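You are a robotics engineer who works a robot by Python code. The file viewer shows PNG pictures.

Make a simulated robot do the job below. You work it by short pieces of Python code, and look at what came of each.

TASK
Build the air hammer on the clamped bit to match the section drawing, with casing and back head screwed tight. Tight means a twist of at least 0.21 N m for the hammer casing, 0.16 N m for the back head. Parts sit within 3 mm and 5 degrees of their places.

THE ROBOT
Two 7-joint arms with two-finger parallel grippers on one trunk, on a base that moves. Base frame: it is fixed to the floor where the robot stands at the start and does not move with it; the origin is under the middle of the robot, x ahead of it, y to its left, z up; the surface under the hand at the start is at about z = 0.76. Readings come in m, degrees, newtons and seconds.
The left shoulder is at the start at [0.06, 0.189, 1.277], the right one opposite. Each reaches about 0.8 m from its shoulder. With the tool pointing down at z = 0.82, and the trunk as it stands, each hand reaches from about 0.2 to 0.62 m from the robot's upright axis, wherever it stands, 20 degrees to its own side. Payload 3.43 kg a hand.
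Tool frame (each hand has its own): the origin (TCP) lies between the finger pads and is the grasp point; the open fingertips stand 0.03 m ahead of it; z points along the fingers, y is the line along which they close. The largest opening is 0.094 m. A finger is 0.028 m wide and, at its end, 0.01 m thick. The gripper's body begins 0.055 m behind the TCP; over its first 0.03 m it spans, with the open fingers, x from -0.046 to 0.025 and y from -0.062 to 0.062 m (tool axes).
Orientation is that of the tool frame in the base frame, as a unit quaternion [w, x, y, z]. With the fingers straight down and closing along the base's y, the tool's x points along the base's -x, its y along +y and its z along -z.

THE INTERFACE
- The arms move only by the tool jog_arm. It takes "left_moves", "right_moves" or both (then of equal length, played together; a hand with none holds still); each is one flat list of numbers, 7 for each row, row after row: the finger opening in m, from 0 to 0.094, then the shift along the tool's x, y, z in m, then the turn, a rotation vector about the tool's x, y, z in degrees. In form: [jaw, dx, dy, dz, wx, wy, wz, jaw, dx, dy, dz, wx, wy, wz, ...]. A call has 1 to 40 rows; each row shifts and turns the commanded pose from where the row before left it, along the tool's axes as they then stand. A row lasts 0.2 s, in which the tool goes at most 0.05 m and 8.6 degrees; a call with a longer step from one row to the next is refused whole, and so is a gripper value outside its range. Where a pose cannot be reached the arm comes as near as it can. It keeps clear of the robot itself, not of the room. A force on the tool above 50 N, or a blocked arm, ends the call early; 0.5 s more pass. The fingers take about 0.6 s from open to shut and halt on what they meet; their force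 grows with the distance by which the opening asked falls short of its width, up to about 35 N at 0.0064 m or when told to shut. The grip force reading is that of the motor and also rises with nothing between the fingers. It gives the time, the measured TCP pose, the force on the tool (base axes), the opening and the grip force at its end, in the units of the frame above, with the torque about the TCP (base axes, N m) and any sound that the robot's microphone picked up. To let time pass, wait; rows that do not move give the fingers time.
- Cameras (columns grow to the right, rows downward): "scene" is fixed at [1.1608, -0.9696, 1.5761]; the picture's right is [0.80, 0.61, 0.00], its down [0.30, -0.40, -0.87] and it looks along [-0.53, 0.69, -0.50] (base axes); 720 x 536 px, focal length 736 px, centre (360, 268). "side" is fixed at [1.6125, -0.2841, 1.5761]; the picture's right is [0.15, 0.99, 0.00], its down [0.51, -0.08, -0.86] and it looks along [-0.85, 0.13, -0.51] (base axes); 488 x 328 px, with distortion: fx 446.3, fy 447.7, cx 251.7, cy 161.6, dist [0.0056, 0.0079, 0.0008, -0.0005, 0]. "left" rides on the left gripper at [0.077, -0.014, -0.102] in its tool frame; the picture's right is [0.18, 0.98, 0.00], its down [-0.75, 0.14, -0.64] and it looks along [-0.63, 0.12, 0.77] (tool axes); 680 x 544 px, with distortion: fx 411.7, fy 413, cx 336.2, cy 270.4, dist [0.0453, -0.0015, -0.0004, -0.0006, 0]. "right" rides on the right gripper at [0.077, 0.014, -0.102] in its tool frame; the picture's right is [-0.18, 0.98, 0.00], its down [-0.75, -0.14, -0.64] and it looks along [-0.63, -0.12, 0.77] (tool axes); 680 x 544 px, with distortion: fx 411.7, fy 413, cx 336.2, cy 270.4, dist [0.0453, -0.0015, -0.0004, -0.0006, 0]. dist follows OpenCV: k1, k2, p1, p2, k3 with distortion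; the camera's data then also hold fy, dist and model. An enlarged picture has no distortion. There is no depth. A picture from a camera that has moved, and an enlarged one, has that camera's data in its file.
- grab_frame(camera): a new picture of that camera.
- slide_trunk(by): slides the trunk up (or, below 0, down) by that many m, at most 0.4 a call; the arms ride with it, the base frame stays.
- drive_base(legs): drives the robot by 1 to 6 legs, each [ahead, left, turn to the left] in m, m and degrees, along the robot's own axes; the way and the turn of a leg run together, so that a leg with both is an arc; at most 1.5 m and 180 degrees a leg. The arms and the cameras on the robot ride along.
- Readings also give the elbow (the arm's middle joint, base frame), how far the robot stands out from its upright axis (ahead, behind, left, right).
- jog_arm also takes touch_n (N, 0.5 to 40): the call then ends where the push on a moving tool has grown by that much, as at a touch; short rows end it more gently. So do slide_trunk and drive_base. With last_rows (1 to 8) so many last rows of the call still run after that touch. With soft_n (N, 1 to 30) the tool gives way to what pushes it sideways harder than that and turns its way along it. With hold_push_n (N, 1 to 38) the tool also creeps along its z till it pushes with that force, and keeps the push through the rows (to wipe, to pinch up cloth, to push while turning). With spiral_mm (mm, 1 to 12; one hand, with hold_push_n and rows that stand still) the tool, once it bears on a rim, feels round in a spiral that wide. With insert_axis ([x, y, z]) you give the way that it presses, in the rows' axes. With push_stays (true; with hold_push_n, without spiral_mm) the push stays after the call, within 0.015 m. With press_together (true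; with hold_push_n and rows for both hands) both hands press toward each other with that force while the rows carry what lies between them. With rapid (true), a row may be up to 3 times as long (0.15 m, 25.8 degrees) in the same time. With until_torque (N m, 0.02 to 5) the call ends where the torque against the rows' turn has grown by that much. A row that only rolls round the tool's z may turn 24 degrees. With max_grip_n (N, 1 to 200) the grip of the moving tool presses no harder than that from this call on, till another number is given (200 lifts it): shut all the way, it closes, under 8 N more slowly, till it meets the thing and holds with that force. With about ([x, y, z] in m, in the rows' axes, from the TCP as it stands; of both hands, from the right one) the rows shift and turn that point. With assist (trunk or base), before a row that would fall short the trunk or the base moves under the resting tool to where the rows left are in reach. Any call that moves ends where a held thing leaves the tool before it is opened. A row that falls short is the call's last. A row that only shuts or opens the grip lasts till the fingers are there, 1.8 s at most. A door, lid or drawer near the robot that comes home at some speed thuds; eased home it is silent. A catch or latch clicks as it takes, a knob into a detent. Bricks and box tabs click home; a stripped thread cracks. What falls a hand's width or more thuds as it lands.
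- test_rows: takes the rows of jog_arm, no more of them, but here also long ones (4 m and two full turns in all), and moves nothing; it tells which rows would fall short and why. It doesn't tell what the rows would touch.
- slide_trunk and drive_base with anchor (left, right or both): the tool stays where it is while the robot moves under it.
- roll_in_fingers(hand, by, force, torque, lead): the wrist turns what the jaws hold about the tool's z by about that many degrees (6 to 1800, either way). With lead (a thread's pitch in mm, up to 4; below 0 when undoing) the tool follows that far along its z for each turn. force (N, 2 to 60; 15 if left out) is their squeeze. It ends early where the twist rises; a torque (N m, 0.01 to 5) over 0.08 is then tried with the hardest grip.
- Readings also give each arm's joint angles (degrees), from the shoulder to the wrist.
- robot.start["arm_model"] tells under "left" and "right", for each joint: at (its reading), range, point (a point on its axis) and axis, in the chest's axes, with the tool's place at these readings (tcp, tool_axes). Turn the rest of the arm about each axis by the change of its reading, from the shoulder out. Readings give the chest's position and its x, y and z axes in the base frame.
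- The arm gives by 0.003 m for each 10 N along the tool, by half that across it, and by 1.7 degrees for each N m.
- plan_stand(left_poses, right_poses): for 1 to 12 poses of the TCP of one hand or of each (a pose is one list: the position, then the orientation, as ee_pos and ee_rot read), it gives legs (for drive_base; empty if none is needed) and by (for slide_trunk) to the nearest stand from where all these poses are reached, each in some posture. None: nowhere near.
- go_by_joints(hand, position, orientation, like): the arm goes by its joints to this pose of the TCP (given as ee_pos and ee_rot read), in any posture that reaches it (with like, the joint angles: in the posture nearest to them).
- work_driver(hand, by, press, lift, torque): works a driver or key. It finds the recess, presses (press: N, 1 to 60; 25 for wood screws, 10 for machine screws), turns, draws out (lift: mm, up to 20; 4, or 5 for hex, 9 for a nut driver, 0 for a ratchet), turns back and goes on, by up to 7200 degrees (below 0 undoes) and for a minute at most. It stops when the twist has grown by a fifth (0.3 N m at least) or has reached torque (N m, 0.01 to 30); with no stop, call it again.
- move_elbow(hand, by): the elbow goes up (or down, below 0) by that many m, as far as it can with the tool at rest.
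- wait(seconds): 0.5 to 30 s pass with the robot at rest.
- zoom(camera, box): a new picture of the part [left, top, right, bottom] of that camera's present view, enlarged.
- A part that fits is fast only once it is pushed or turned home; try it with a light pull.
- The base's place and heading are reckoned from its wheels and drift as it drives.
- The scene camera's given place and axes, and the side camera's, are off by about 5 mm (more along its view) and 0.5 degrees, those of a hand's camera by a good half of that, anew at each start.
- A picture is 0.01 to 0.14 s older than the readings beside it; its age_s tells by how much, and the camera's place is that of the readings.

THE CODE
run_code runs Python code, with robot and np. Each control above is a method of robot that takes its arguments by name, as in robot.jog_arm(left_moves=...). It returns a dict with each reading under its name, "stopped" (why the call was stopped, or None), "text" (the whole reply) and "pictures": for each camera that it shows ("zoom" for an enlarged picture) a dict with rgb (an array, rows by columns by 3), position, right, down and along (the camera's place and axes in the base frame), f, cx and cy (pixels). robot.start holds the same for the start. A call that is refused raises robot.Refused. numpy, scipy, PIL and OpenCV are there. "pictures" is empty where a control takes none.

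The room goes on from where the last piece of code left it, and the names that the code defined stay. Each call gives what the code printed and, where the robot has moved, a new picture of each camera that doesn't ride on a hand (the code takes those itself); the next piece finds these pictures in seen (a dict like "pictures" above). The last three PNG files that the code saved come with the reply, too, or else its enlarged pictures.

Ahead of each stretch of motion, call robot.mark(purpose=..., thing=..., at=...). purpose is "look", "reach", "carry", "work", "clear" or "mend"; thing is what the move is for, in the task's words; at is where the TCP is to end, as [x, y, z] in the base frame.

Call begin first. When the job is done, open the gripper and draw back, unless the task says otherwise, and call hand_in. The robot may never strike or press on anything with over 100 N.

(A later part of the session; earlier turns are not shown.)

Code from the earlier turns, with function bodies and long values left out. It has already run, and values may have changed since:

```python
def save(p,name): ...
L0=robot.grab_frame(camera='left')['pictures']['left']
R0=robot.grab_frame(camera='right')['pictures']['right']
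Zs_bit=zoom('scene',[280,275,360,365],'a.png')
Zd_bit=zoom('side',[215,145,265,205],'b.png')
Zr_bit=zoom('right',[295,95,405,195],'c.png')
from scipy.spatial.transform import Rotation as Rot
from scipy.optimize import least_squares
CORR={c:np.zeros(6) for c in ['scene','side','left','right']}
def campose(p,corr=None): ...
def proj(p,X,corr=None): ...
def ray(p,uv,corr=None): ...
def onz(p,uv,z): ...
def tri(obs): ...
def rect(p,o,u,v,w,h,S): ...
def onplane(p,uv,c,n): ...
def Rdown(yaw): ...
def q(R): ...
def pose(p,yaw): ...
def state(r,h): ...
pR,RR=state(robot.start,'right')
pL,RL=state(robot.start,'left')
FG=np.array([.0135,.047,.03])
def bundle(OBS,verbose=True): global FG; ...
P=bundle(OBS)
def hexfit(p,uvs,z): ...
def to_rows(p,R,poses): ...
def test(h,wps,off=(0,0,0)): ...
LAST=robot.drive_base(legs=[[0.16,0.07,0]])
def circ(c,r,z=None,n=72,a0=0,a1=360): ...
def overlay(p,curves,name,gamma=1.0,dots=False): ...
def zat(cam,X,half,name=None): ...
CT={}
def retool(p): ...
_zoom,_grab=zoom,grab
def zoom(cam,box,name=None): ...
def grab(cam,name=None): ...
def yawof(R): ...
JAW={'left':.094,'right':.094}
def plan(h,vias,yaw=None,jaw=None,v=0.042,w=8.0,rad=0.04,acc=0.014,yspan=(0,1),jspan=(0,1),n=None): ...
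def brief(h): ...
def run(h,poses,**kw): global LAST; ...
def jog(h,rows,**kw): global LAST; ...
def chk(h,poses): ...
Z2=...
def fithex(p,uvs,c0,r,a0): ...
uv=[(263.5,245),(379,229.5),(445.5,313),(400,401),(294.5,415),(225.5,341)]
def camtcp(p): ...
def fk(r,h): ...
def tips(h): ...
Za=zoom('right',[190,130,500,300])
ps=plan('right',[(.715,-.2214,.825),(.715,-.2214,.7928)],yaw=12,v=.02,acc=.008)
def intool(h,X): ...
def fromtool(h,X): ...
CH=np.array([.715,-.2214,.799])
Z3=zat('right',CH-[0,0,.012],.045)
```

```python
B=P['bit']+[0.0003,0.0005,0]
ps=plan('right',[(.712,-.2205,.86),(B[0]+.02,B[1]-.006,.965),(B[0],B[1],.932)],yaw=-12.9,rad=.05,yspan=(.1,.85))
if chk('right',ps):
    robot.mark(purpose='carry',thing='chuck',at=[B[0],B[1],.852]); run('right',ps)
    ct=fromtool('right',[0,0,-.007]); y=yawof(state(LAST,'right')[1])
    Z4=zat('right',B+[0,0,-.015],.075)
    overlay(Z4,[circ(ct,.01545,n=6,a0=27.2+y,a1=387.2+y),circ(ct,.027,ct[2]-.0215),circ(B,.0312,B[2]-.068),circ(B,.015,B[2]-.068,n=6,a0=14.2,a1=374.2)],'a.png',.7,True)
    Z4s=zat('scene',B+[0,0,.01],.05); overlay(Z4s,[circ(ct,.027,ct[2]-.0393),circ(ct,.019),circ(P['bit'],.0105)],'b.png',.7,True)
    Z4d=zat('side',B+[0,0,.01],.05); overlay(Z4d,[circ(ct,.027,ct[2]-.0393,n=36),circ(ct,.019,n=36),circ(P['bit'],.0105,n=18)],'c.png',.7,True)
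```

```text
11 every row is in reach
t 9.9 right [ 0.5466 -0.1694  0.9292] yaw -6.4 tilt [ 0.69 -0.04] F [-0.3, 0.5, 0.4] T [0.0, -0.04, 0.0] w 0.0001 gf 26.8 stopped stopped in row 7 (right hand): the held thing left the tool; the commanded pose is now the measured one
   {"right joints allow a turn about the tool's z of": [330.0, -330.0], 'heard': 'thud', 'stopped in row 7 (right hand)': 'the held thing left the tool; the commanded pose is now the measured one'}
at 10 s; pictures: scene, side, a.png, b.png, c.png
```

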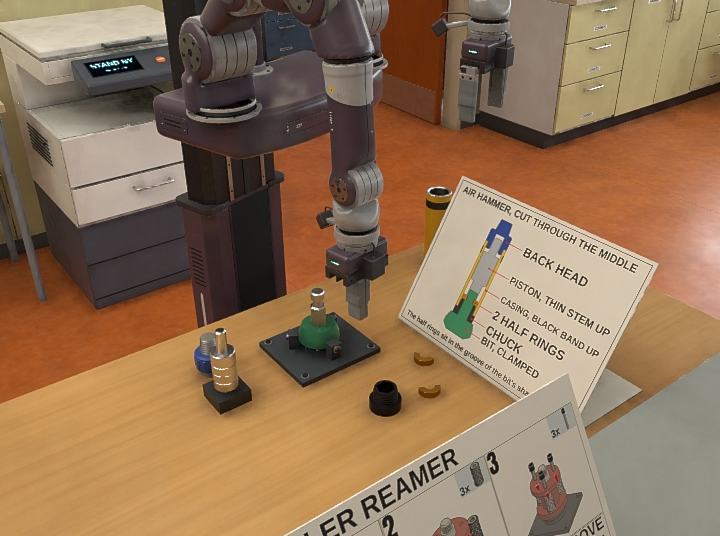

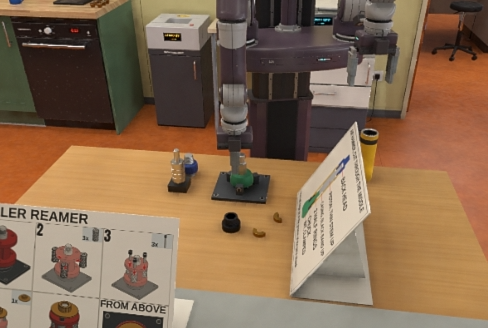

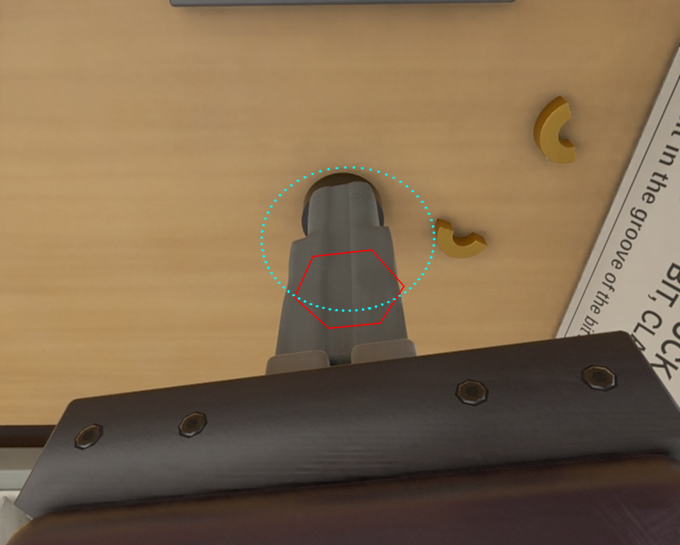

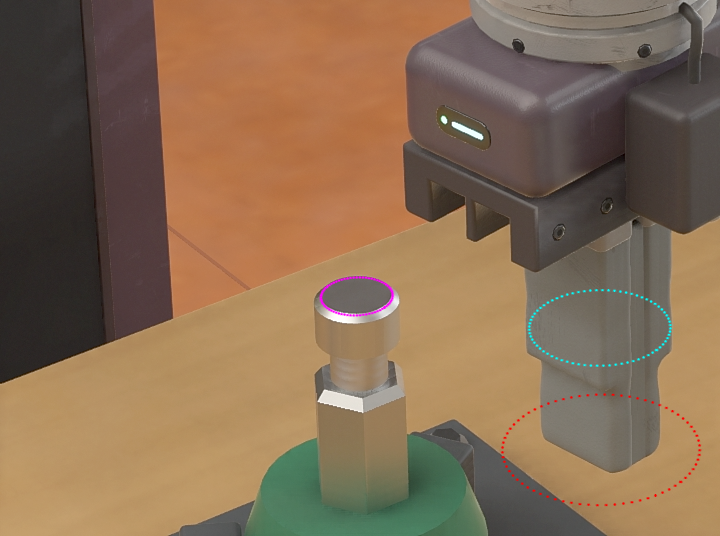

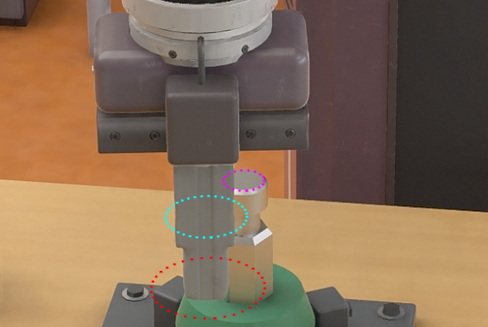

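```python
S1=seen['scene']; S1['cam']='scene'; D1=seen['side']; D1['cam']='side'
c=tri([(S1,(385,387)),(D1,(231,215))]); print(c)
Z5s=zat('scene',c-[0,0,.015],.05); overlay(Z5s,[],'a.png',.6)
Z5d=zat('side',c+[0,.06,-.015],.12); overlay(Z5d,[P[k] for k in['r1a','r1b','r2a','r2b']],'b.png',.6)
Z5r=zat('right',c,.05); overlay(Z5r,tips('right'),'c.png',.7)
print(LAST['text'])
```

```text
[ 0.6179 -0.1927  0.8009]
time_s: 9.9
left_ee_pos: [0.5546, 0.1907, 1.1766]
left_ee_rot: [-0.002, 0.0, 1.0, 0.001]
left_force: [-1.5, -0.1, 0.0]
left_ft_torque: [-0.03, 0.02, 0.04]
left_grip_width: 0.0939
left_grip_force: 0.1
left_joint angles: [-11.5, 13.6, 11.3, 113.4, 0.0, 41.7, 11.5]
left_elbow: [0.3541, 0.2293, 1.5629]
right_ee_pos: [0.5466, -0.1694, 0.9292]
right_ee_rot: [0.006, 0.056, 0.998, 0.0]
right_force: [-0.3, 0.5, 0.4]
right_ft_torque: [0.0, -0.04, 0.0]
right_grip_width: 0.0001
right_grip_force: 26.8
right_joint angles: [8.7, 42.7, 32.6, 99.6, 0.4, 4.4, -2.8]
right_elbow: [0.4866, -0.1587, 1.399]
right joints allow a turn about the tool's z of: [330.0, -330.0]
trunk travel left (down, up): [-0.849, 0.141]
robot x, y, heading: [0.1587, 0.0668, 0.1]
stands out: [0.444, 0.26, 0.266, 0.289]
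chest position: [0.1603, 0.0691, 1.2768]
chest axes: [[1.0, 0.0001, -0.0008], [-0.0001, 1.0, 0.0001], [0.0008, -0.0001, 1.0]]
heard: thud
stopped in row 7 (right hand): the held thing left the tool; the commanded pose is now the measured one
at 10 s; pictures: a.png, b.png, c.png
```

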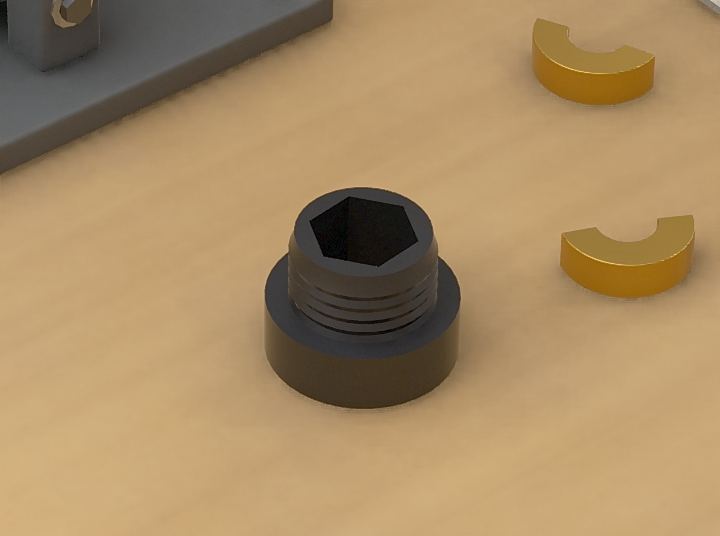

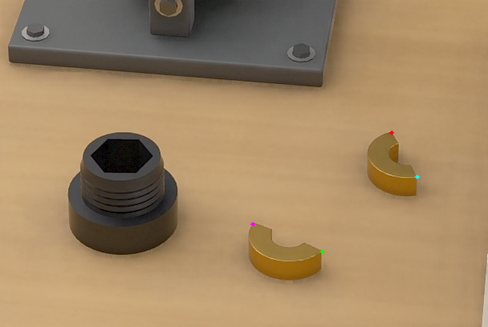

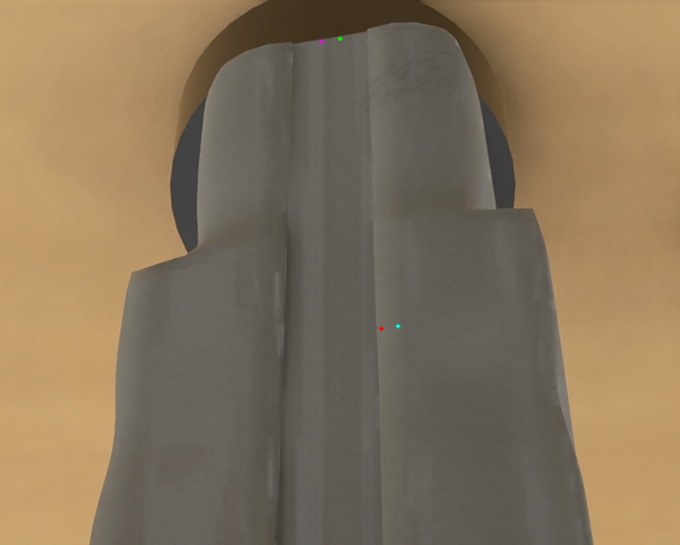

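```python
uv=[(348.5,196),(403.5,205.5),(418.5,241),(378.5,267),(323.5,258),(308.5,222)]
hexfit(Z5s,uv,P['chuck'][2])
CH=np.mean([onz(Z5s,u,P['chuck'][2]) for u in uv],0)+[.0008,.0003,-.0004]
robot.mark(purpose='mend',thing='chuck',at=[CH[0],CH[1],.791])
ps=plan('right',[(CH[0]-.003,CH[1],.865),(CH[0],CH[1],.835)],yaw=-3,jaw=.072,rad=.03,jspan=(0,.45),v=.03,acc=.012)
run('right',ps)
Z6=zat('right',CH-[0,0,.012],.05)
overlay(Z6,[circ(CH,.019),circ(CH,.027,CH[2]-.0215),circ(CH,.027,CH[2]-.0395)],'a.png',.6,True)
```

```text
[ 0.6195 -0.1928] [15.6208 15.7395 15.3924 15.3863 15.7182 15.4583] [20.6135 21.0798 21.1921 20.5208 21.8844 21.5668] 21.142873075380283
t 11.6 right [ 0.6211 -0.1941  0.8339] yaw -2.9 tilt [-0.35 -0.22] F [-0.3, -0.3, -0.2] T [0.01, 0.0, -0.01] w 0.0721 gf 0.1 stopped None
   {"right joints allow a turn about the tool's z of": [180.0, -160.0]}
at 12 s; pictures: scene, side, a.png
```

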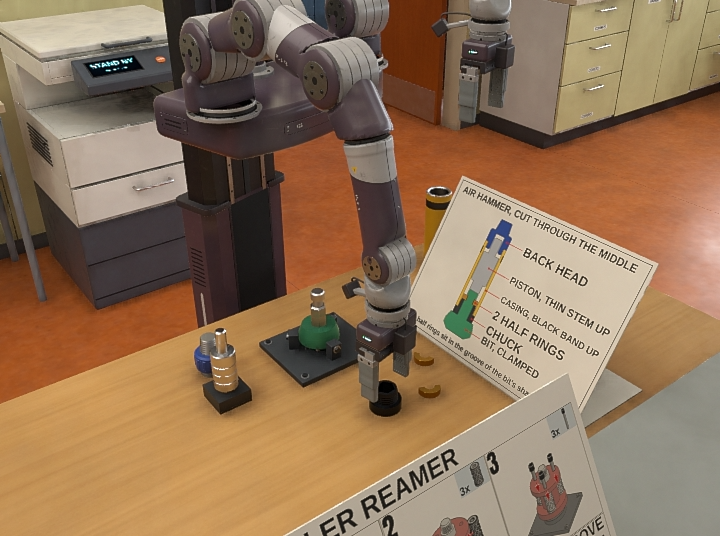

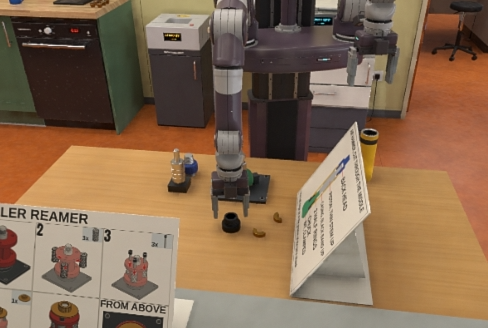

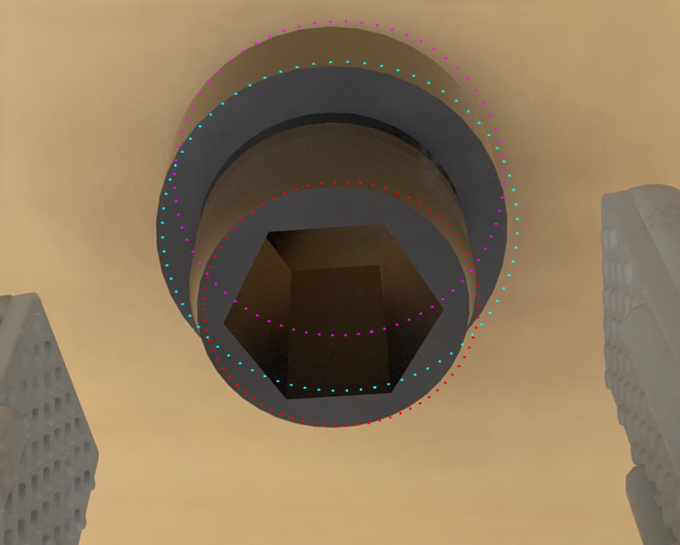

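```python
uv=[(267.5,232),(386,224),(443.5,308),(392,392.5),(286,399.5),(223,323)]
hexfit(Z6,uv,CH[2]); x=fithex(Z6,uv,CH,.01545,21)
CH=np.array([x[0],x[1],x[2]])
zt=CH[2]-.0393+.0308
ps=plan('right',[(CH[0],CH[1],.815),(CH[0],CH[1],zt)],yaw=-3,v=.018,acc=.007)
run('right',ps+[(ps[-1][0],ps[-1][1],0.0)])
BOX=[215,150,475,380]
Za=zoom('right',BOX); overlay(Za,[],'a.png',.6)
jog('right',[[0,0,0,-.004,0,0,0],[0,0,0,-.006,0,0,0],[0,0,0,-.005,0,0,0],[0,0,0,-.003,0,0,0],[0,0,0,-.002,0,0,0]])
Zb=zoom('right',BOX); overlay(Zb,[],'b.png',.6)
```

```text
[ 0.6206 -0.1936] [15.2994 15.3408 15.2943 15.3244 15.4375 15.3548] [21.4743 20.2221 21.6457 21.355  20.7637 20.9157] 21.062733629481354
[ 0.6211 -0.1937  0.7981 21.0255] 1.3875059945610815
t 13.8 right [ 0.6211 -0.1934  0.7911] yaw -2.9 tilt [0.12 0.23] F [0.3, -0.8, 0.4] T [-0.08, 0.07, 0.0] w 0.0532 gf 34.8 stopped None
   {"right joints allow a turn about the tool's z of": [180.0, -160.0]}
t 15.1 right [ 0.6219 -0.1924  0.8092] yaw -3.0 tilt [0.24 0.45] F [0.2, -0.3, -4.1] T [0.0, 0.0, 0.06] w 0.0533 gf 34.5 stopped None
   {"right joints allow a turn about the tool's z of": [180.0, -160.0]}
at 15 s; pictures: scene, side, a.png, b.png
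```

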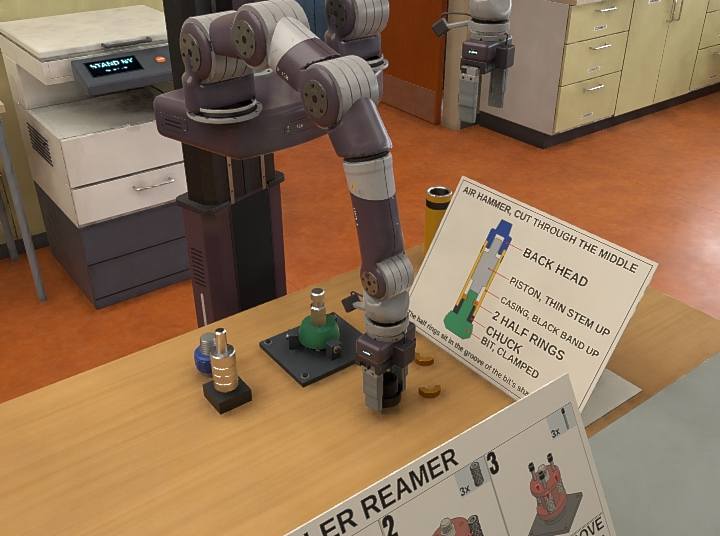

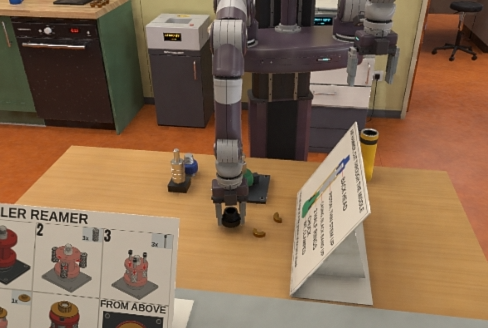

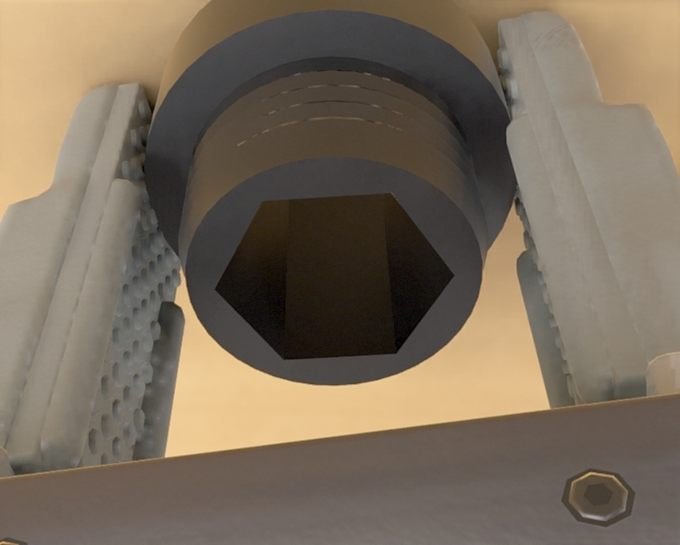

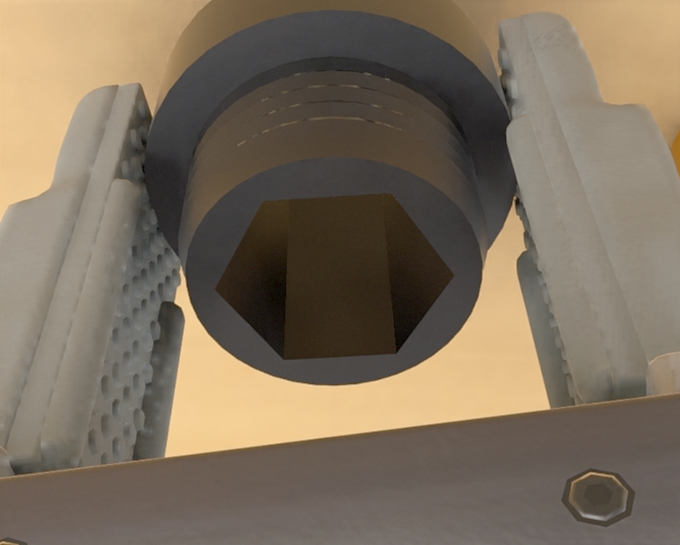

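```python
ps=plan('right',[(.615,-.1905,.84),(B[0]+.05,B[1]-.015,.95),(B[0],B[1],.945),(B[0],B[1],.931)],yaw=-9.75,rad=.04,v=.022,acc=.005,yspan=(.1,.85))
if chk('right',ps):
    robot.mark(purpose='carry',thing='chuck',at=[B[0],B[1],.852]); run('right',ps)
    ct=fromtool('right',[0,0,-.0075]); y=yawof(state(LAST,'right')[1])
    Z4=zat('right',B+[0,0,-.015],.075)
    overlay(Z4,[circ(ct,.01545,n=6,a0=24+y,a1=384+y),circ(ct,.027,ct[2]-.0215),circ(B,.0312,B[2]-.068),circ(B,.015,B[2]-.068,n=6,a0=14.2,a1=374.2)],'a.png',.7,True)
    Z4s=zat('scene',B+[0,0,.01],.05); overlay(Z4s,[circ(ct,.027,ct[2]-.0393),circ(ct,.019),circ(P['bit'],.0105)],'b.png',.7,True)
    Z4d=zat('side',B+[0,0,.01],.05); overlay(Z4d,[circ(ct,.027,ct[2]-.0393,n=36),circ(ct,.019,n=36),circ(P['bit'],.0105,n=18)],'c.png',.7,True)
```

```text
16 every row is in reach
t 18.6 right [ 0.4318 -0.1361  0.9303] yaw -9.6 tilt [-0.12 -0.1 ] F [0.2, 0.2, -3.8] T [-0.01, -0.01, -0.04] w 0.0533 gf 34.6 stopped None
   {"right joints allow a turn about the tool's z of": [160.0, -170.0]}
at 19 s; pictures: scene, side, a.png, b.png, c.png
```

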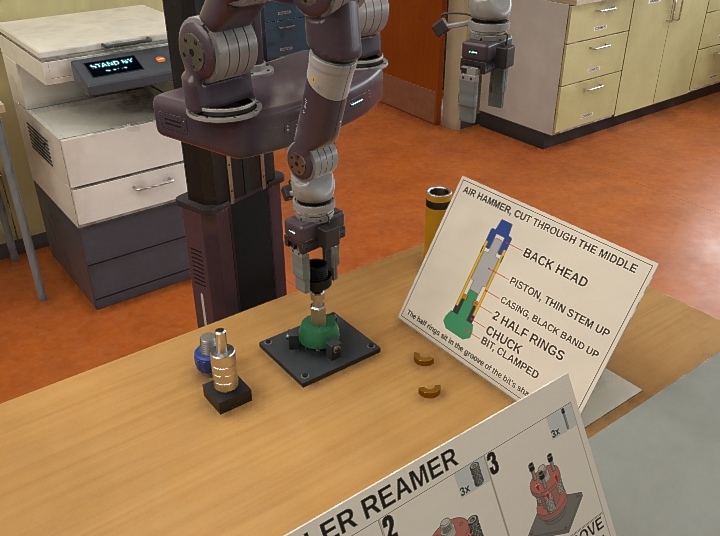

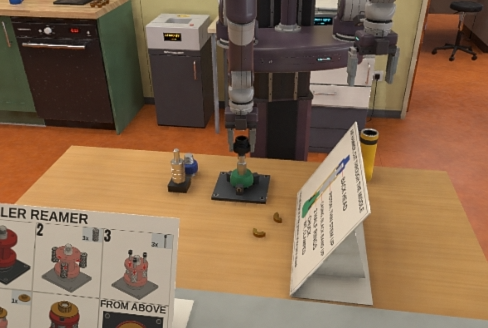

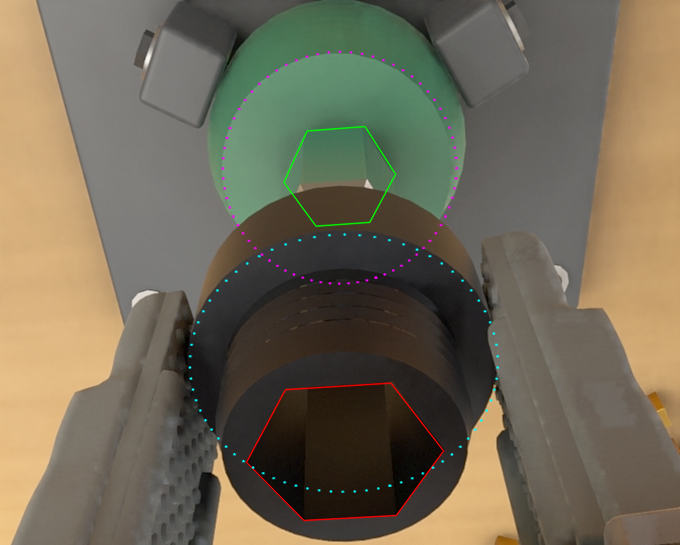

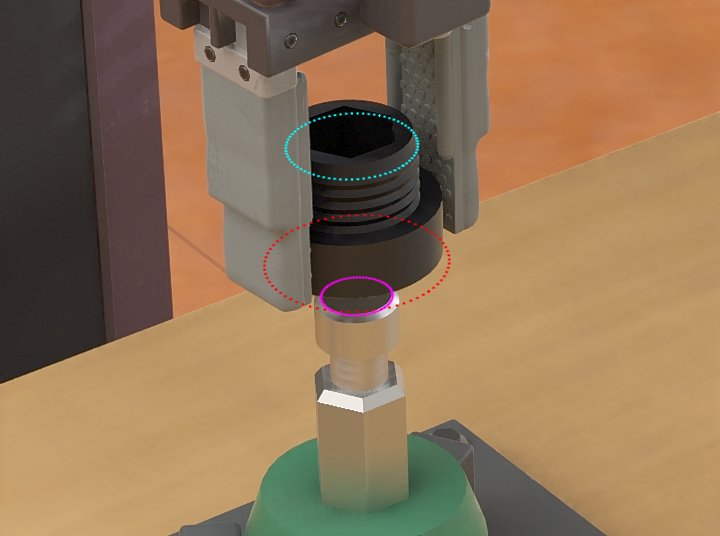

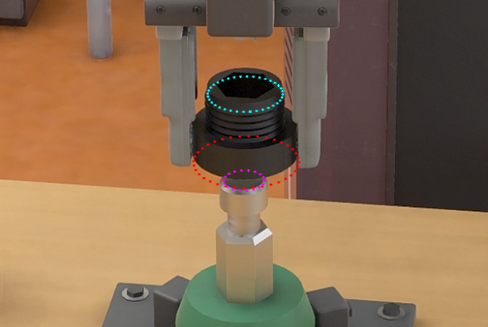

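```python
import time
from scipy.ndimage import map_coordinates, gaussian_filter
def edges(p,curve,k=8,sig=1.0):
    im=gaussian_filter(np.sqrt(p['rgb'].astype(float)/255)*255,(sig,sig,0))
    U=proj(p,curve); T=np.gradient(U,axis=0); T/=np.linalg.norm(T,axis=1)[:,None]; N=np.c_[-T[:,1],T[:,0]]
    s=np.arange(-k,k+.01,.25); Q=U[:,None]+s[None,:,None]*N[:,None]
    V=np.stack([map_coordinates(im[...,c],[Q[...,1],Q[...,0]],order=3,mode='nearest') for c in range(3)],-1)
    G=np.linalg.norm(np.gradient(V,axis=1),axis=2); i=G.argmax(1)
    return U+s[i][:,None]*N,N,G.max(1)
def fitc(model,x0,ks=(10,5,3),scale=None):
    """model(x)-> list of (picture,curve)"""
    x=np.array(x0,float)
    for k in ks:
        E=[edges(p,c,k) for p,c in model(x)]
        f=lambda x:np.concatenate([((proj(p,c)-e[0])*e[1]).sum(1) for (p,c),e in zip(model(x),E)])
        s=least_squares(f,x,loss='cauchy',f_scale=max(.7,k/5),x_scale=scale if scale is not None else 1e-3); x=s.x
    print('fit',np.round(x,5).tolist(),'med res %.2f'%np.median(np.abs(s.fun))); return x
Z4=zat('right',B+[0,0,-.06],.085)
overlay(Z4,[circ(B,.0312,B[2]-.068),circ(B,.015,B[2]-.068,n=6,a0=14.2,a1=374.2)],'a.png',.7,True)
Z4s=zat('scene',B+[0,0,.01],.05); overlay(Z4s,[circ(ct,.027,ct[2]-.0393),circ(ct,.019),circ(P['bit'],.0105)]+tips('right'),'b.png',.7,True)
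Z4d=zat('side',B+[0,0,.01],.05); overlay(Z4d,[circ(ct,.027,ct[2]-.0393,n=36),circ(ct,.019,n=36),circ(P['bit'],.0105,n=18)]+tips('right'),'c.png',.7,True)
print(camtcp(Z4),Z4['age_s'],Z4s['age_s'],fk(LAST,'right'))
```

```text
[ 0.0761  0.015  -0.1032] 0.088 0.089 [ 0.4318 -0.1368  0.9326]
at 19 s; pictures: a.png, b.png, c.png
```

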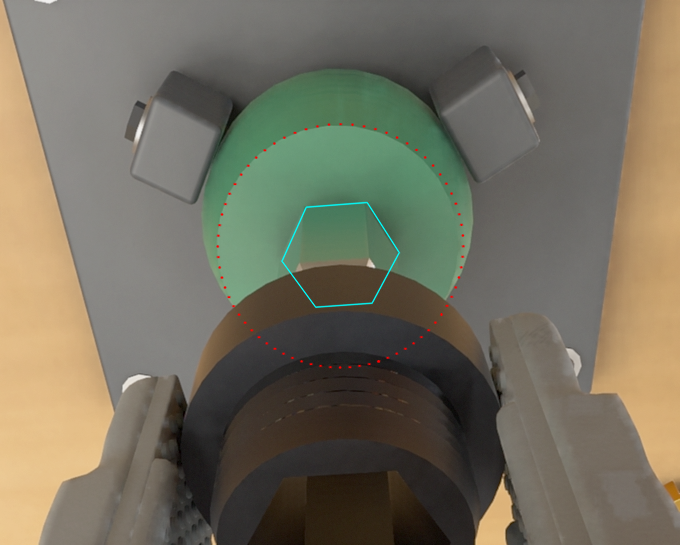

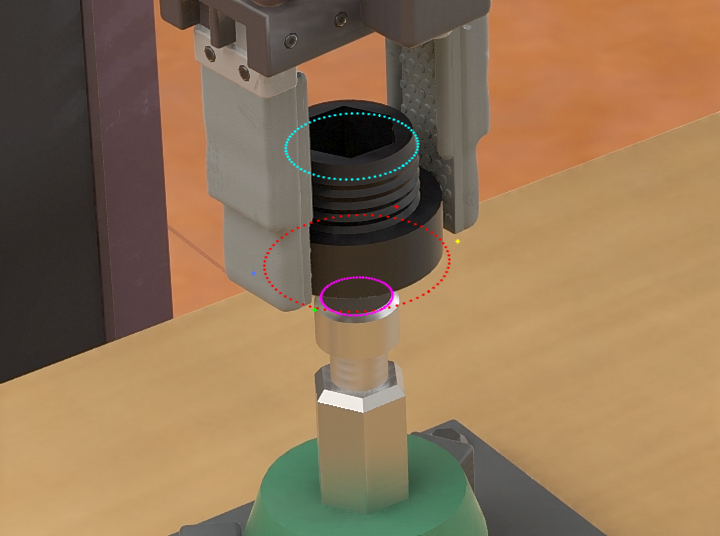

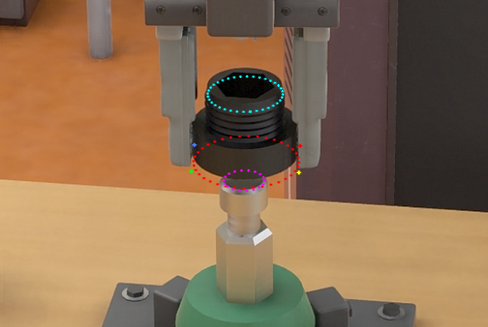

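```python
def az(p,c):
    d=campose(p)[0]-c; return np.degrees(np.arctan2(d[1],d[0]))
def sil(p,c,r,z0,z1,n=12):
    C=campose(p)[0]; d=C[:2]-c[:2]; D=np.linalg.norm(d); a=np.arctan2(d[1],d[0]); b=np.arccos(r/D)
    return [(p,np.c_[np.full(n,c[0]+r*np.cos(a+s*b)),np.full(n,c[1]+r*np.sin(a+s*b)),np.linspace(z0,z1,n)]) for s in(-1,1)]
def mbit(x):
    o=[]
    for p in(Zs_bit,Zd_bit):
        o+=sil(p,x,x[3],x[2]-.012,x[2]-.004)+[(p,circ(x,x[4],n=24,a0=az(p,x[:3])+120,a1=az(p,x[:3])+240))]
    return o
xb=fitc(mbit,np.r_[P['bit'],.0125,.0105],ks=(4,3))
def mch(x):
    o=[]
    a=az(Z4s,x[:3]); o+=[(Z4s,circ(x,.027,x[2]-.0393,n=20,a0=a-25,a1=a+85)),(Z4s,circ(x,.019,n=20,a0=a+100,a1=a+215))]+sil(Z4s,x,.027,x[2]-.038,x[2]-.023)[1:]
    a=az(Z4d,x[:3]); o+=[(Z4d,circ(x,.027,x[2]-.0393,n=20,a0=a-70,a1=a+70)),(Z4d,circ(x,.019,n=20,a0=a+110,a1=a+250))]
    return o
xc=fitc(mch,ct+[-.0015,-.001,.004],ks=(8,4,3))
overlay(Z4s,[c for p,c in mch(xc) if p is Z4s],'b.png',.7,True);overlay(Z4d,[c for p,c in mch(xc) if p is Z4d],'c.png',.7,True)
print('bit - chuck',(xb[:3]-xc)*1e3)
mg=lambda x:[(Zr_bit,circ(x,x[2],P['bit'][2]-.068,a0=180-120,a1=180+120))]
xg=fitc(mg,[B[0],B[1],.0312])
mg=lambda x:[(Z4,circ(x,xg[2],a0=170-110,a1=170+110))]
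xg2=fitc(mg,B-[0,0,.068]); print(xg2-ct)
for dz in(0,-.004):
    mg=lambda x:[(Z4,circ(x,xg[2],B[2]-.068+dz,a0=170-110,a1=170+110))]
    print(fitc(mg,B[:2])-ct[:2])
```

```text
fit [0.43251, -0.13784, 0.88838, 0.01251, 0.01062] med res 0.03
fit [0.42999, -0.13623, 0.94183] med res 0.24
bit - chuck [  2.5229  -1.6074 -53.452 ]
fit [0.43251, -0.13783, 0.03095] med res 0.23
fit [0.43305, -0.13787, 0.81772] med res 0.17
[ 0.0012 -0.0018 -0.1201]
fit [0.43266, -0.13763] med res 0.47
[ 0.0008 -0.0015]
fit [0.43342, -0.13803] med res 0.49
[ 0.0016 -0.0019]
at 19 s; pictures: b.png, c.png
```

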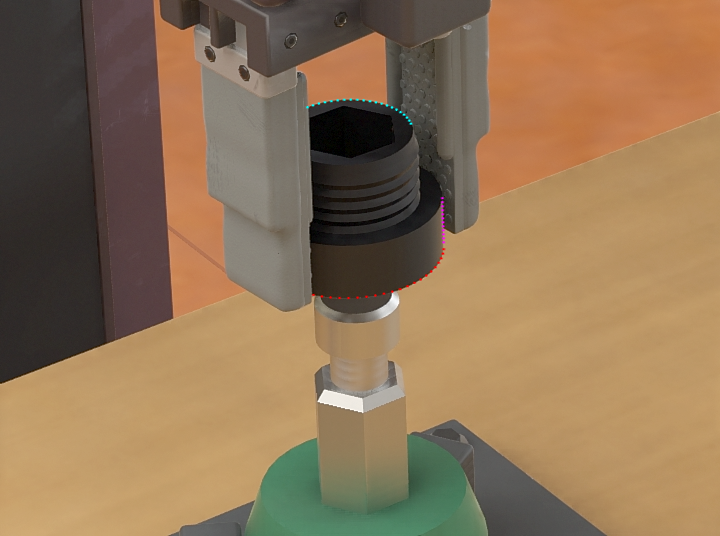

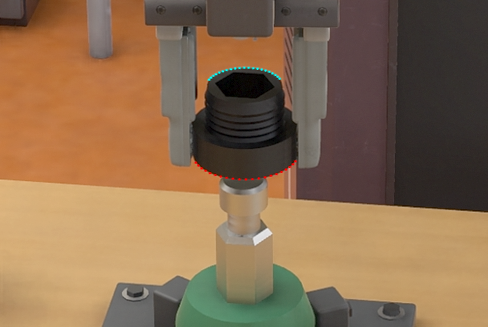

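```python
def rel(h,d,dyaw=0,n=3,still=2,jaw=None,level=False,**kw):
    p,R=state(LAST,h); j=JAW[h] if jaw is None else jaw
    u=np.sin(np.pi*(np.arange(n)+1)/(n+1)); u=np.cumsum(u)/u.sum()
    ps=[(p+np.array(d)*ui,Rot.from_euler('z',dyaw*ui,degrees=True)*R,j) for ui in u]
    return run(h,ps+[ps[-1]]*still,**kw)
rel('right',[.0018,-.0017,-.008],n=2)
ct=fromtool('right',[0,0,-.0075])
Z4=zat('right',B+[0,0,-.06],.085);Z4s=zat('scene',B+[0,0,.01],.05);Z4d=zat('side',B+[0,0,.01],.05)
xc=fitc(mch,ct+[-.001,0,.002],ks=(10,4,3)); print('bit - chuck',(xb[:3]-xc)*1e3, 'chuck-reading',(xc-ct)*1e3)
mg=lambda x:[(Z4,circ(x,xg[2],a0=170-100,a1=170+100))]
xg2=fitc(mg,B-[0,0,.068]); print(xg2-ct, camtcp(Z4))
overlay(Z4,[circ(xg2,.031),circ(xg2,.015,n=6,a0=14.2,a1=374.2)],'a.png',.7,True);overlay(Z4s,[c for p,c in mch(xc) if p is Z4s],'b.png',.7,True)
```

```text
t 19.5 right [ 0.4339 -0.1379  0.9245] yaw -9.6 tilt [-0.12 -0.1 ] F [0.4, 0.6, -4.0] T [0.05, -0.03, -0.01] w 0.0533 gf 35.0 stopped None
   {'left_mean force': [0.18, -0.31, 0.03], 'right_mean force': [-0.45, 0.36, -3.66], "right joints allow a turn about the tool's z of": [160.0, -170.0]}
fit [0.43199, -0.13753, 0.93324] med res 0.24
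bit - chuck [  0.5207  -0.3138 -44.8645] chuck-reading [-1.9232  0.3595  1.2447]
fit [0.43307, -0.13828, 0.82023] med res 0.21
[-0.0008 -0.0004 -0.1118] [ 0.077   0.0135 -0.1013]
at 20 s; pictures: scene, side, a.png, b.png
```

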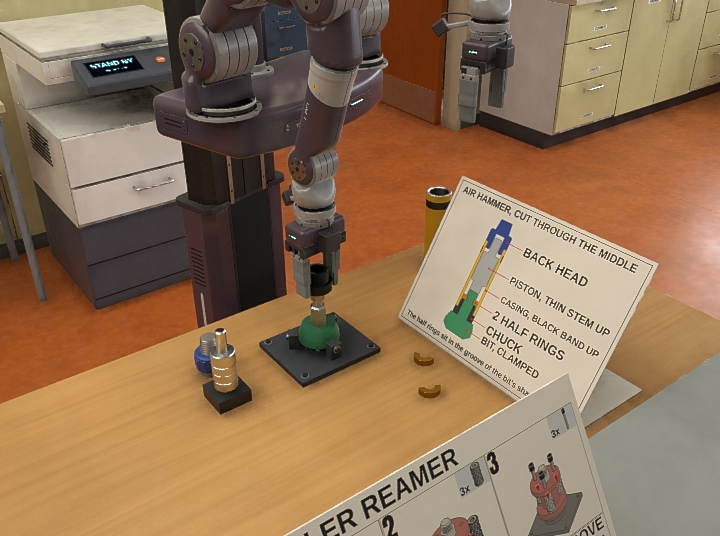

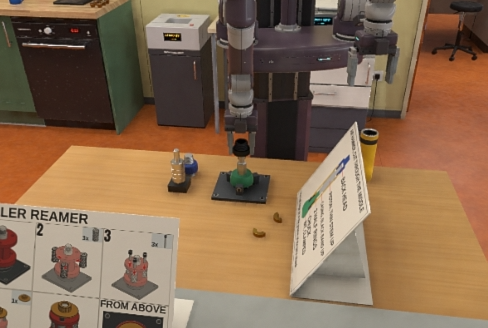

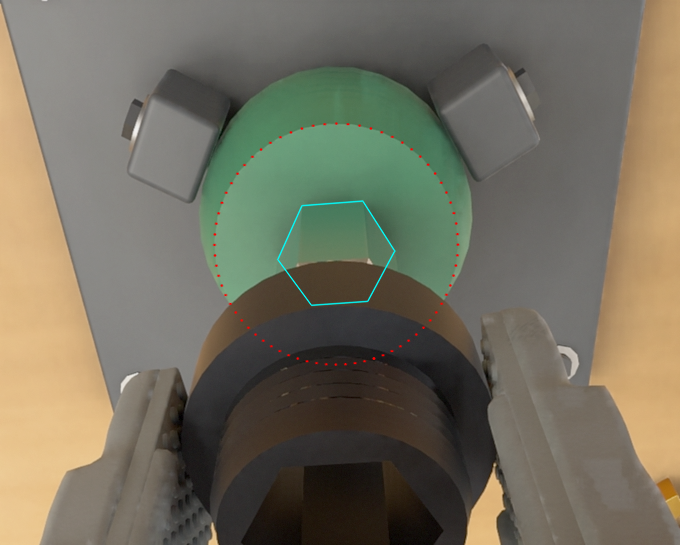

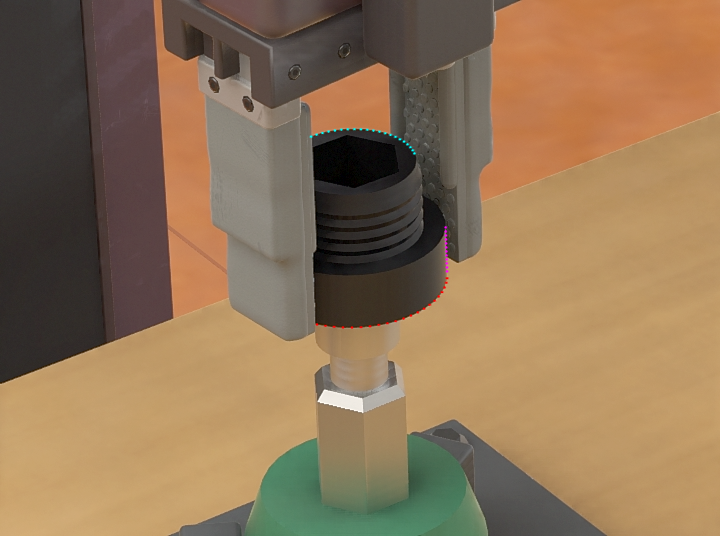

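```python
def line(h,d,step=.005,jaw=None,**kw):
    p,R=state(LAST,h); j=JAW[h] if jaw is None else jaw; n=int(np.ceil(np.linalg.norm(d)/step))
    return run(h,[(p+np.array(d)*(i+1)/n,R,j) for i in range(n)],**kw)
p,R=state(LAST,'right')
dz=np.cumsum([.005]*13+[.003,.003]+[.0015]*5)
run('right',[(p+[0,-.0003,-d],R,0) for d in dz],touch_n=8)
Za=zat('right',B+[0,0,-.03],.05,'a.png');Za=zat('scene',B+[0,0,-.03],.05,'b.png')
```

```text
t 24.0 right [ 0.4346 -0.1371  0.8494] yaw -9.6 tilt [-0.12 -0.1 ] F [1.6, 2.3, -2.7] T [0.05, 0.0, -0.01] w 0.0532 gf 35.5 stopped stopped in row 20 (right hand): the force on the tool changed by as much as was asked; the commanded pose now lies on the row's line, as far along as the tool got
   {"right joints allow a turn about the tool's z of": [160.0, -170.0], 'stopped in row 20 (right hand)': "the force on the tool changed by as much as was asked; the commanded pose now lies on the row's line, as far along as the tool got"}
at 24 s; pictures: scene, side, a.png, b.png
```

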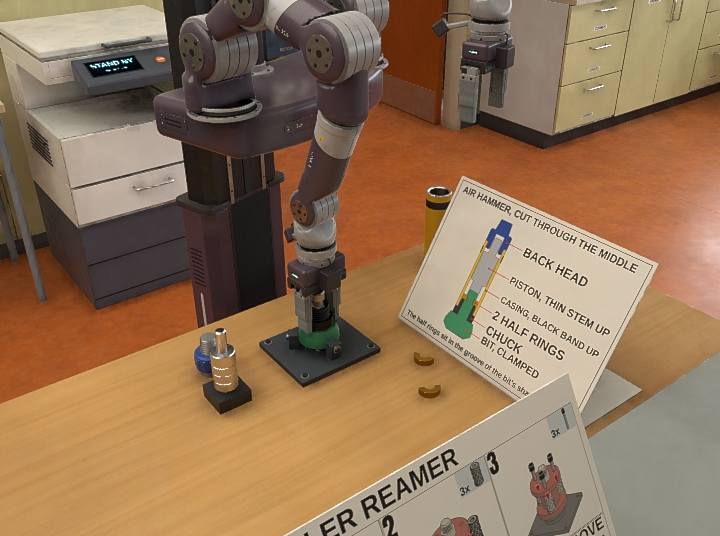

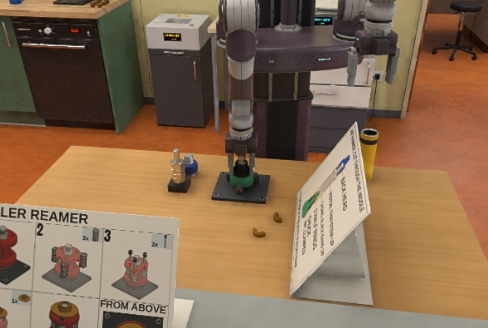

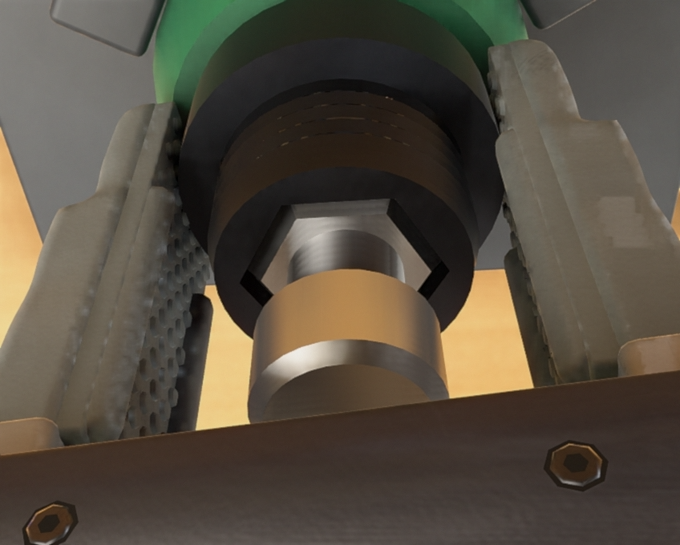

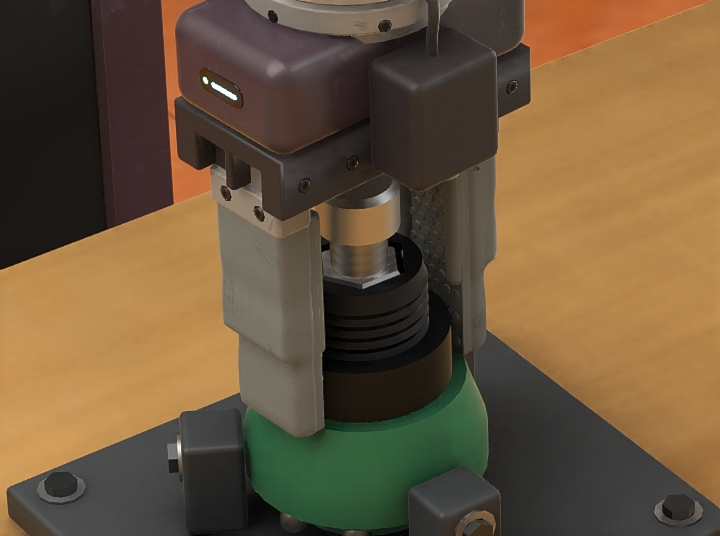

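```python
def uvec(a): return np.array([np.cos(np.radians(a)),np.sin(np.radians(a)),0])
M2=(P['r2a']+P['r2b'])/2+[.001,0,0]; A2=139.5
T2=M2-.006*uvec(A2)
p,R=state(LAST,'right')
robot.mark(purpose='clear',thing='chuck',at=[p[0],p[1],.91])
jog('right',[[.066,0,0,0,0,0,0]])
ps=plan('right',[(p[0],p[1],.925),(T2[0]-.01,T2[1],.87),(T2[0],T2[1],.812)],yaw=A2-180,jaw=.054,rad=.05,v=.036,acc=.01,yspan=(.25,.88),jspan=(.4,.6))
if chk('right',ps):
    robot.mark(purpose='reach',thing='first half ring',at=[T2[0],T2[1],.791]); run('right',ps+[ps[-1]])
def ringpts(x,Ro=.01905,Ri=.00935,cut=2.0):
    c=np.array(x[:3]); a=x[3]+180; h=90-cut
    return np.vstack([circ(c,Ro,n=30,a0=a-h,a1=a+h),circ(c,Ri,n=16,a0=a+h,a1=a-h),circ(c,Ro,n=1,a0=a-h,a1=a-h)[:1]])
Z7=zat('right',M2-[0,0,.005],.035); overlay(Z7,[ringpts(np.r_[M2,A2])],'a.png',1,True)
Z7s=zat('scene',B+[0,0,-.03],.05); overlay(Z7s,[],'b.png',.7); Z7d=zat('side',B+[0,0,-.03],.05)
```

```text
t 24.7 right [ 0.4344 -0.1374  0.8489] yaw -10.1 tilt [-0.01 -0.11] F [0.3, 1.3, -1.0] T [0.03, -0.02, 0.03] w 0.0662 gf 0.1 stopped None
   {'left_mean force': [-0.02, 0.1, 0.03], 'right_mean force': [0.38, 0.33, -1.01], "right joints allow a turn about the tool's z of": [160.0, -170.0]}
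12 every row is in reach
t 28.0 right [ 0.6641 -0.1209  0.8126] yaw -40.3 tilt [-0.04 -0.11] F [0.3, 1.2, 0.2] T [0.01, -0.01, -0.02] w 0.0543 gf 0.1 stopped None
   {"right joints allow a turn about the tool's z of": [130.0, -210.0]}
at 28 s; pictures: scene, side, a.png, b.png
```

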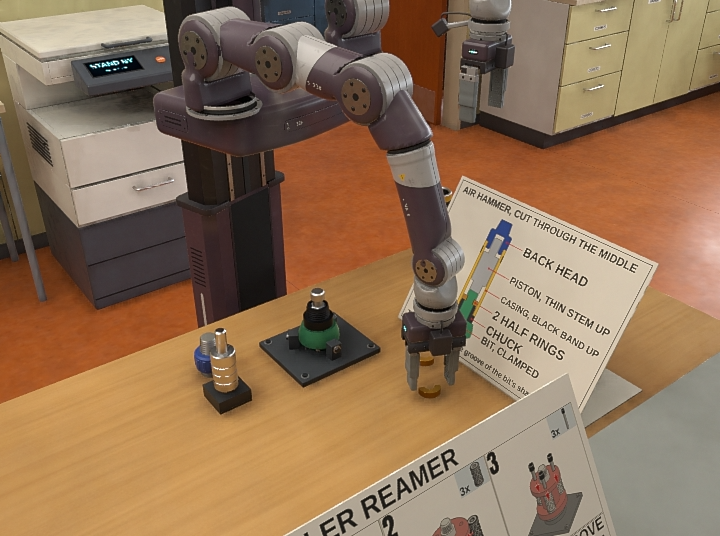

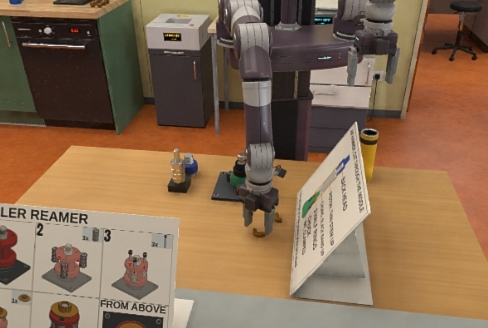

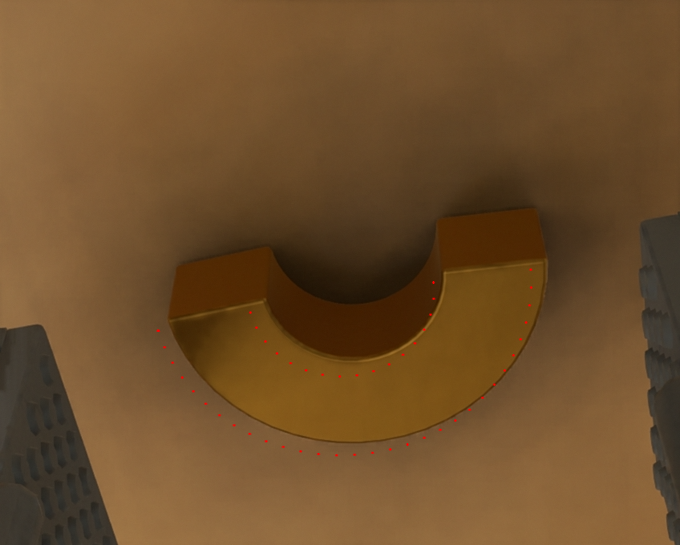

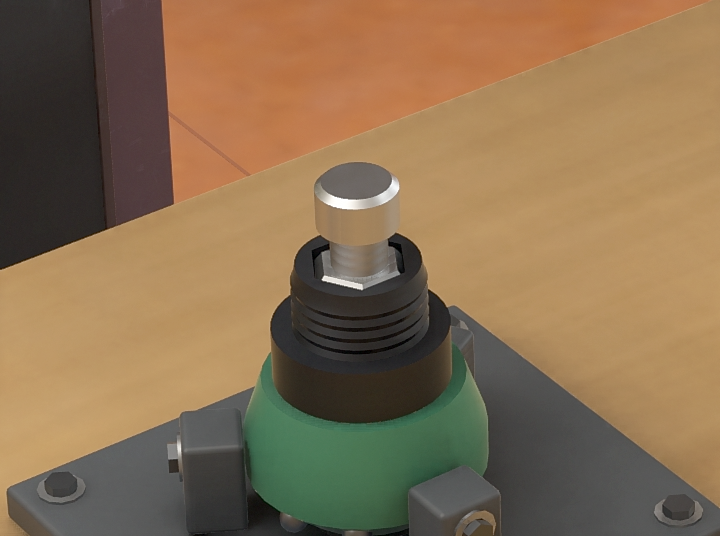

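```python
uvt=[(168,320),(266,298),(442,270),(546,259)]; uvb=[(177,264),(269,246),(437,218),(535,207)]
for z in(.7715,.7725):
    X=np.array([onz(Z7,u,z) for u in uvt]); print(X,np.linalg.norm(X[3]-X[0]),np.linalg.norm(X[2]-X[1]),np.degrees(np.arctan2(*(X[3]-X[0])[1::-1])))
def seg(a,b,n=8): return np.array(a)+np.linspace(.12,.88,n)[:,None]*(np.array(b)-a)
def mring(p,x,Ro=.01905,Ri=.009,cut=2,H=None):
    c=np.array(x[:3]); a=x[3]+180; h=90-cut
    o=[(p,circ(c,Ro,n=36,a0=a-h+4,a1=a+h-4)),(p,circ(c,Ri,n=16,a0=a+h-6,a1=a-h+6))]
    for s in(-1,1):
        o.append((p,seg(c+Ri*uvec(a+s*h),c+Ro*uvec(a+s*h))))
        if H: o.append((p,seg(c+Ri*uvec(a+s*h),c+Ro*uvec(a+s*h))-[0,0,H]))
    if H: o.append((p,circ(c,Ri,c[2]-H,n=16,a0=a+h-16,a1=a-h+16)))
    return o
X=np.array([onz(Z7,u,.7715) for u in uvt]); x0=np.r_[(X[0]+X[3])/2+.0006*uvec(A2),A2]
x=fitc(lambda x:mring(Z7,[x[0],x[1],.7715,x[2]],x[3],x[4],x[5],x[6]),[x0[0],x0[1],A2,.019,.009,2,.012],ks=(6,4,3),scale=[1e-3,1e-3,1,1e-3,1e-3,1,1e-3])
overlay(Z7,[c for p,c in mring(Z7,[x[0],x[1],.7715,x[2]],*x[3:])],'a.png',1,True)
print(intool('right',[x[0],x[1],.7715]),camtcp(Z7))
Za=zat('scene',M2+[0,0,.01],.05); overlay(Za,tips('right')+[ringpts(np.r_[x[:2],.7715,x[2]])],'b.png',1,True)
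Za=zat('side',M2+[0,0,.01],.05); overlay(Za,tips('right')+[ringpts(np.r_[x[:2],.7715,x[2]])[::2]],'c.png',1,True)
```

```text
[[ 0.6472 -0.1309  0.7715]
 [ 0.6534 -0.1227  0.7715]
 [ 0.665  -0.1093  0.7715]
 [ 0.6722 -0.1019  0.7715]] 0.03824334239512971 0.017756043580038437 49.3049272095547
[[ 0.647  -0.1304  0.7725]
 [ 0.6531 -0.1222  0.7725]
 [ 0.6646 -0.1089  0.7725]
 [ 0.6717 -0.1016  0.7725]] 0.0379821835613216 0.017634789857325053 49.30492720955465
fit [0.65878, -0.11568, 139.12722, 0.01913, 0.00894, 3.75225, 0.01195] med res 0.24
[0.0075 0.0006 0.0411] [ 0.0771  0.0137 -0.1019]
at 28 s; pictures: a.png, b.png, c.png
```

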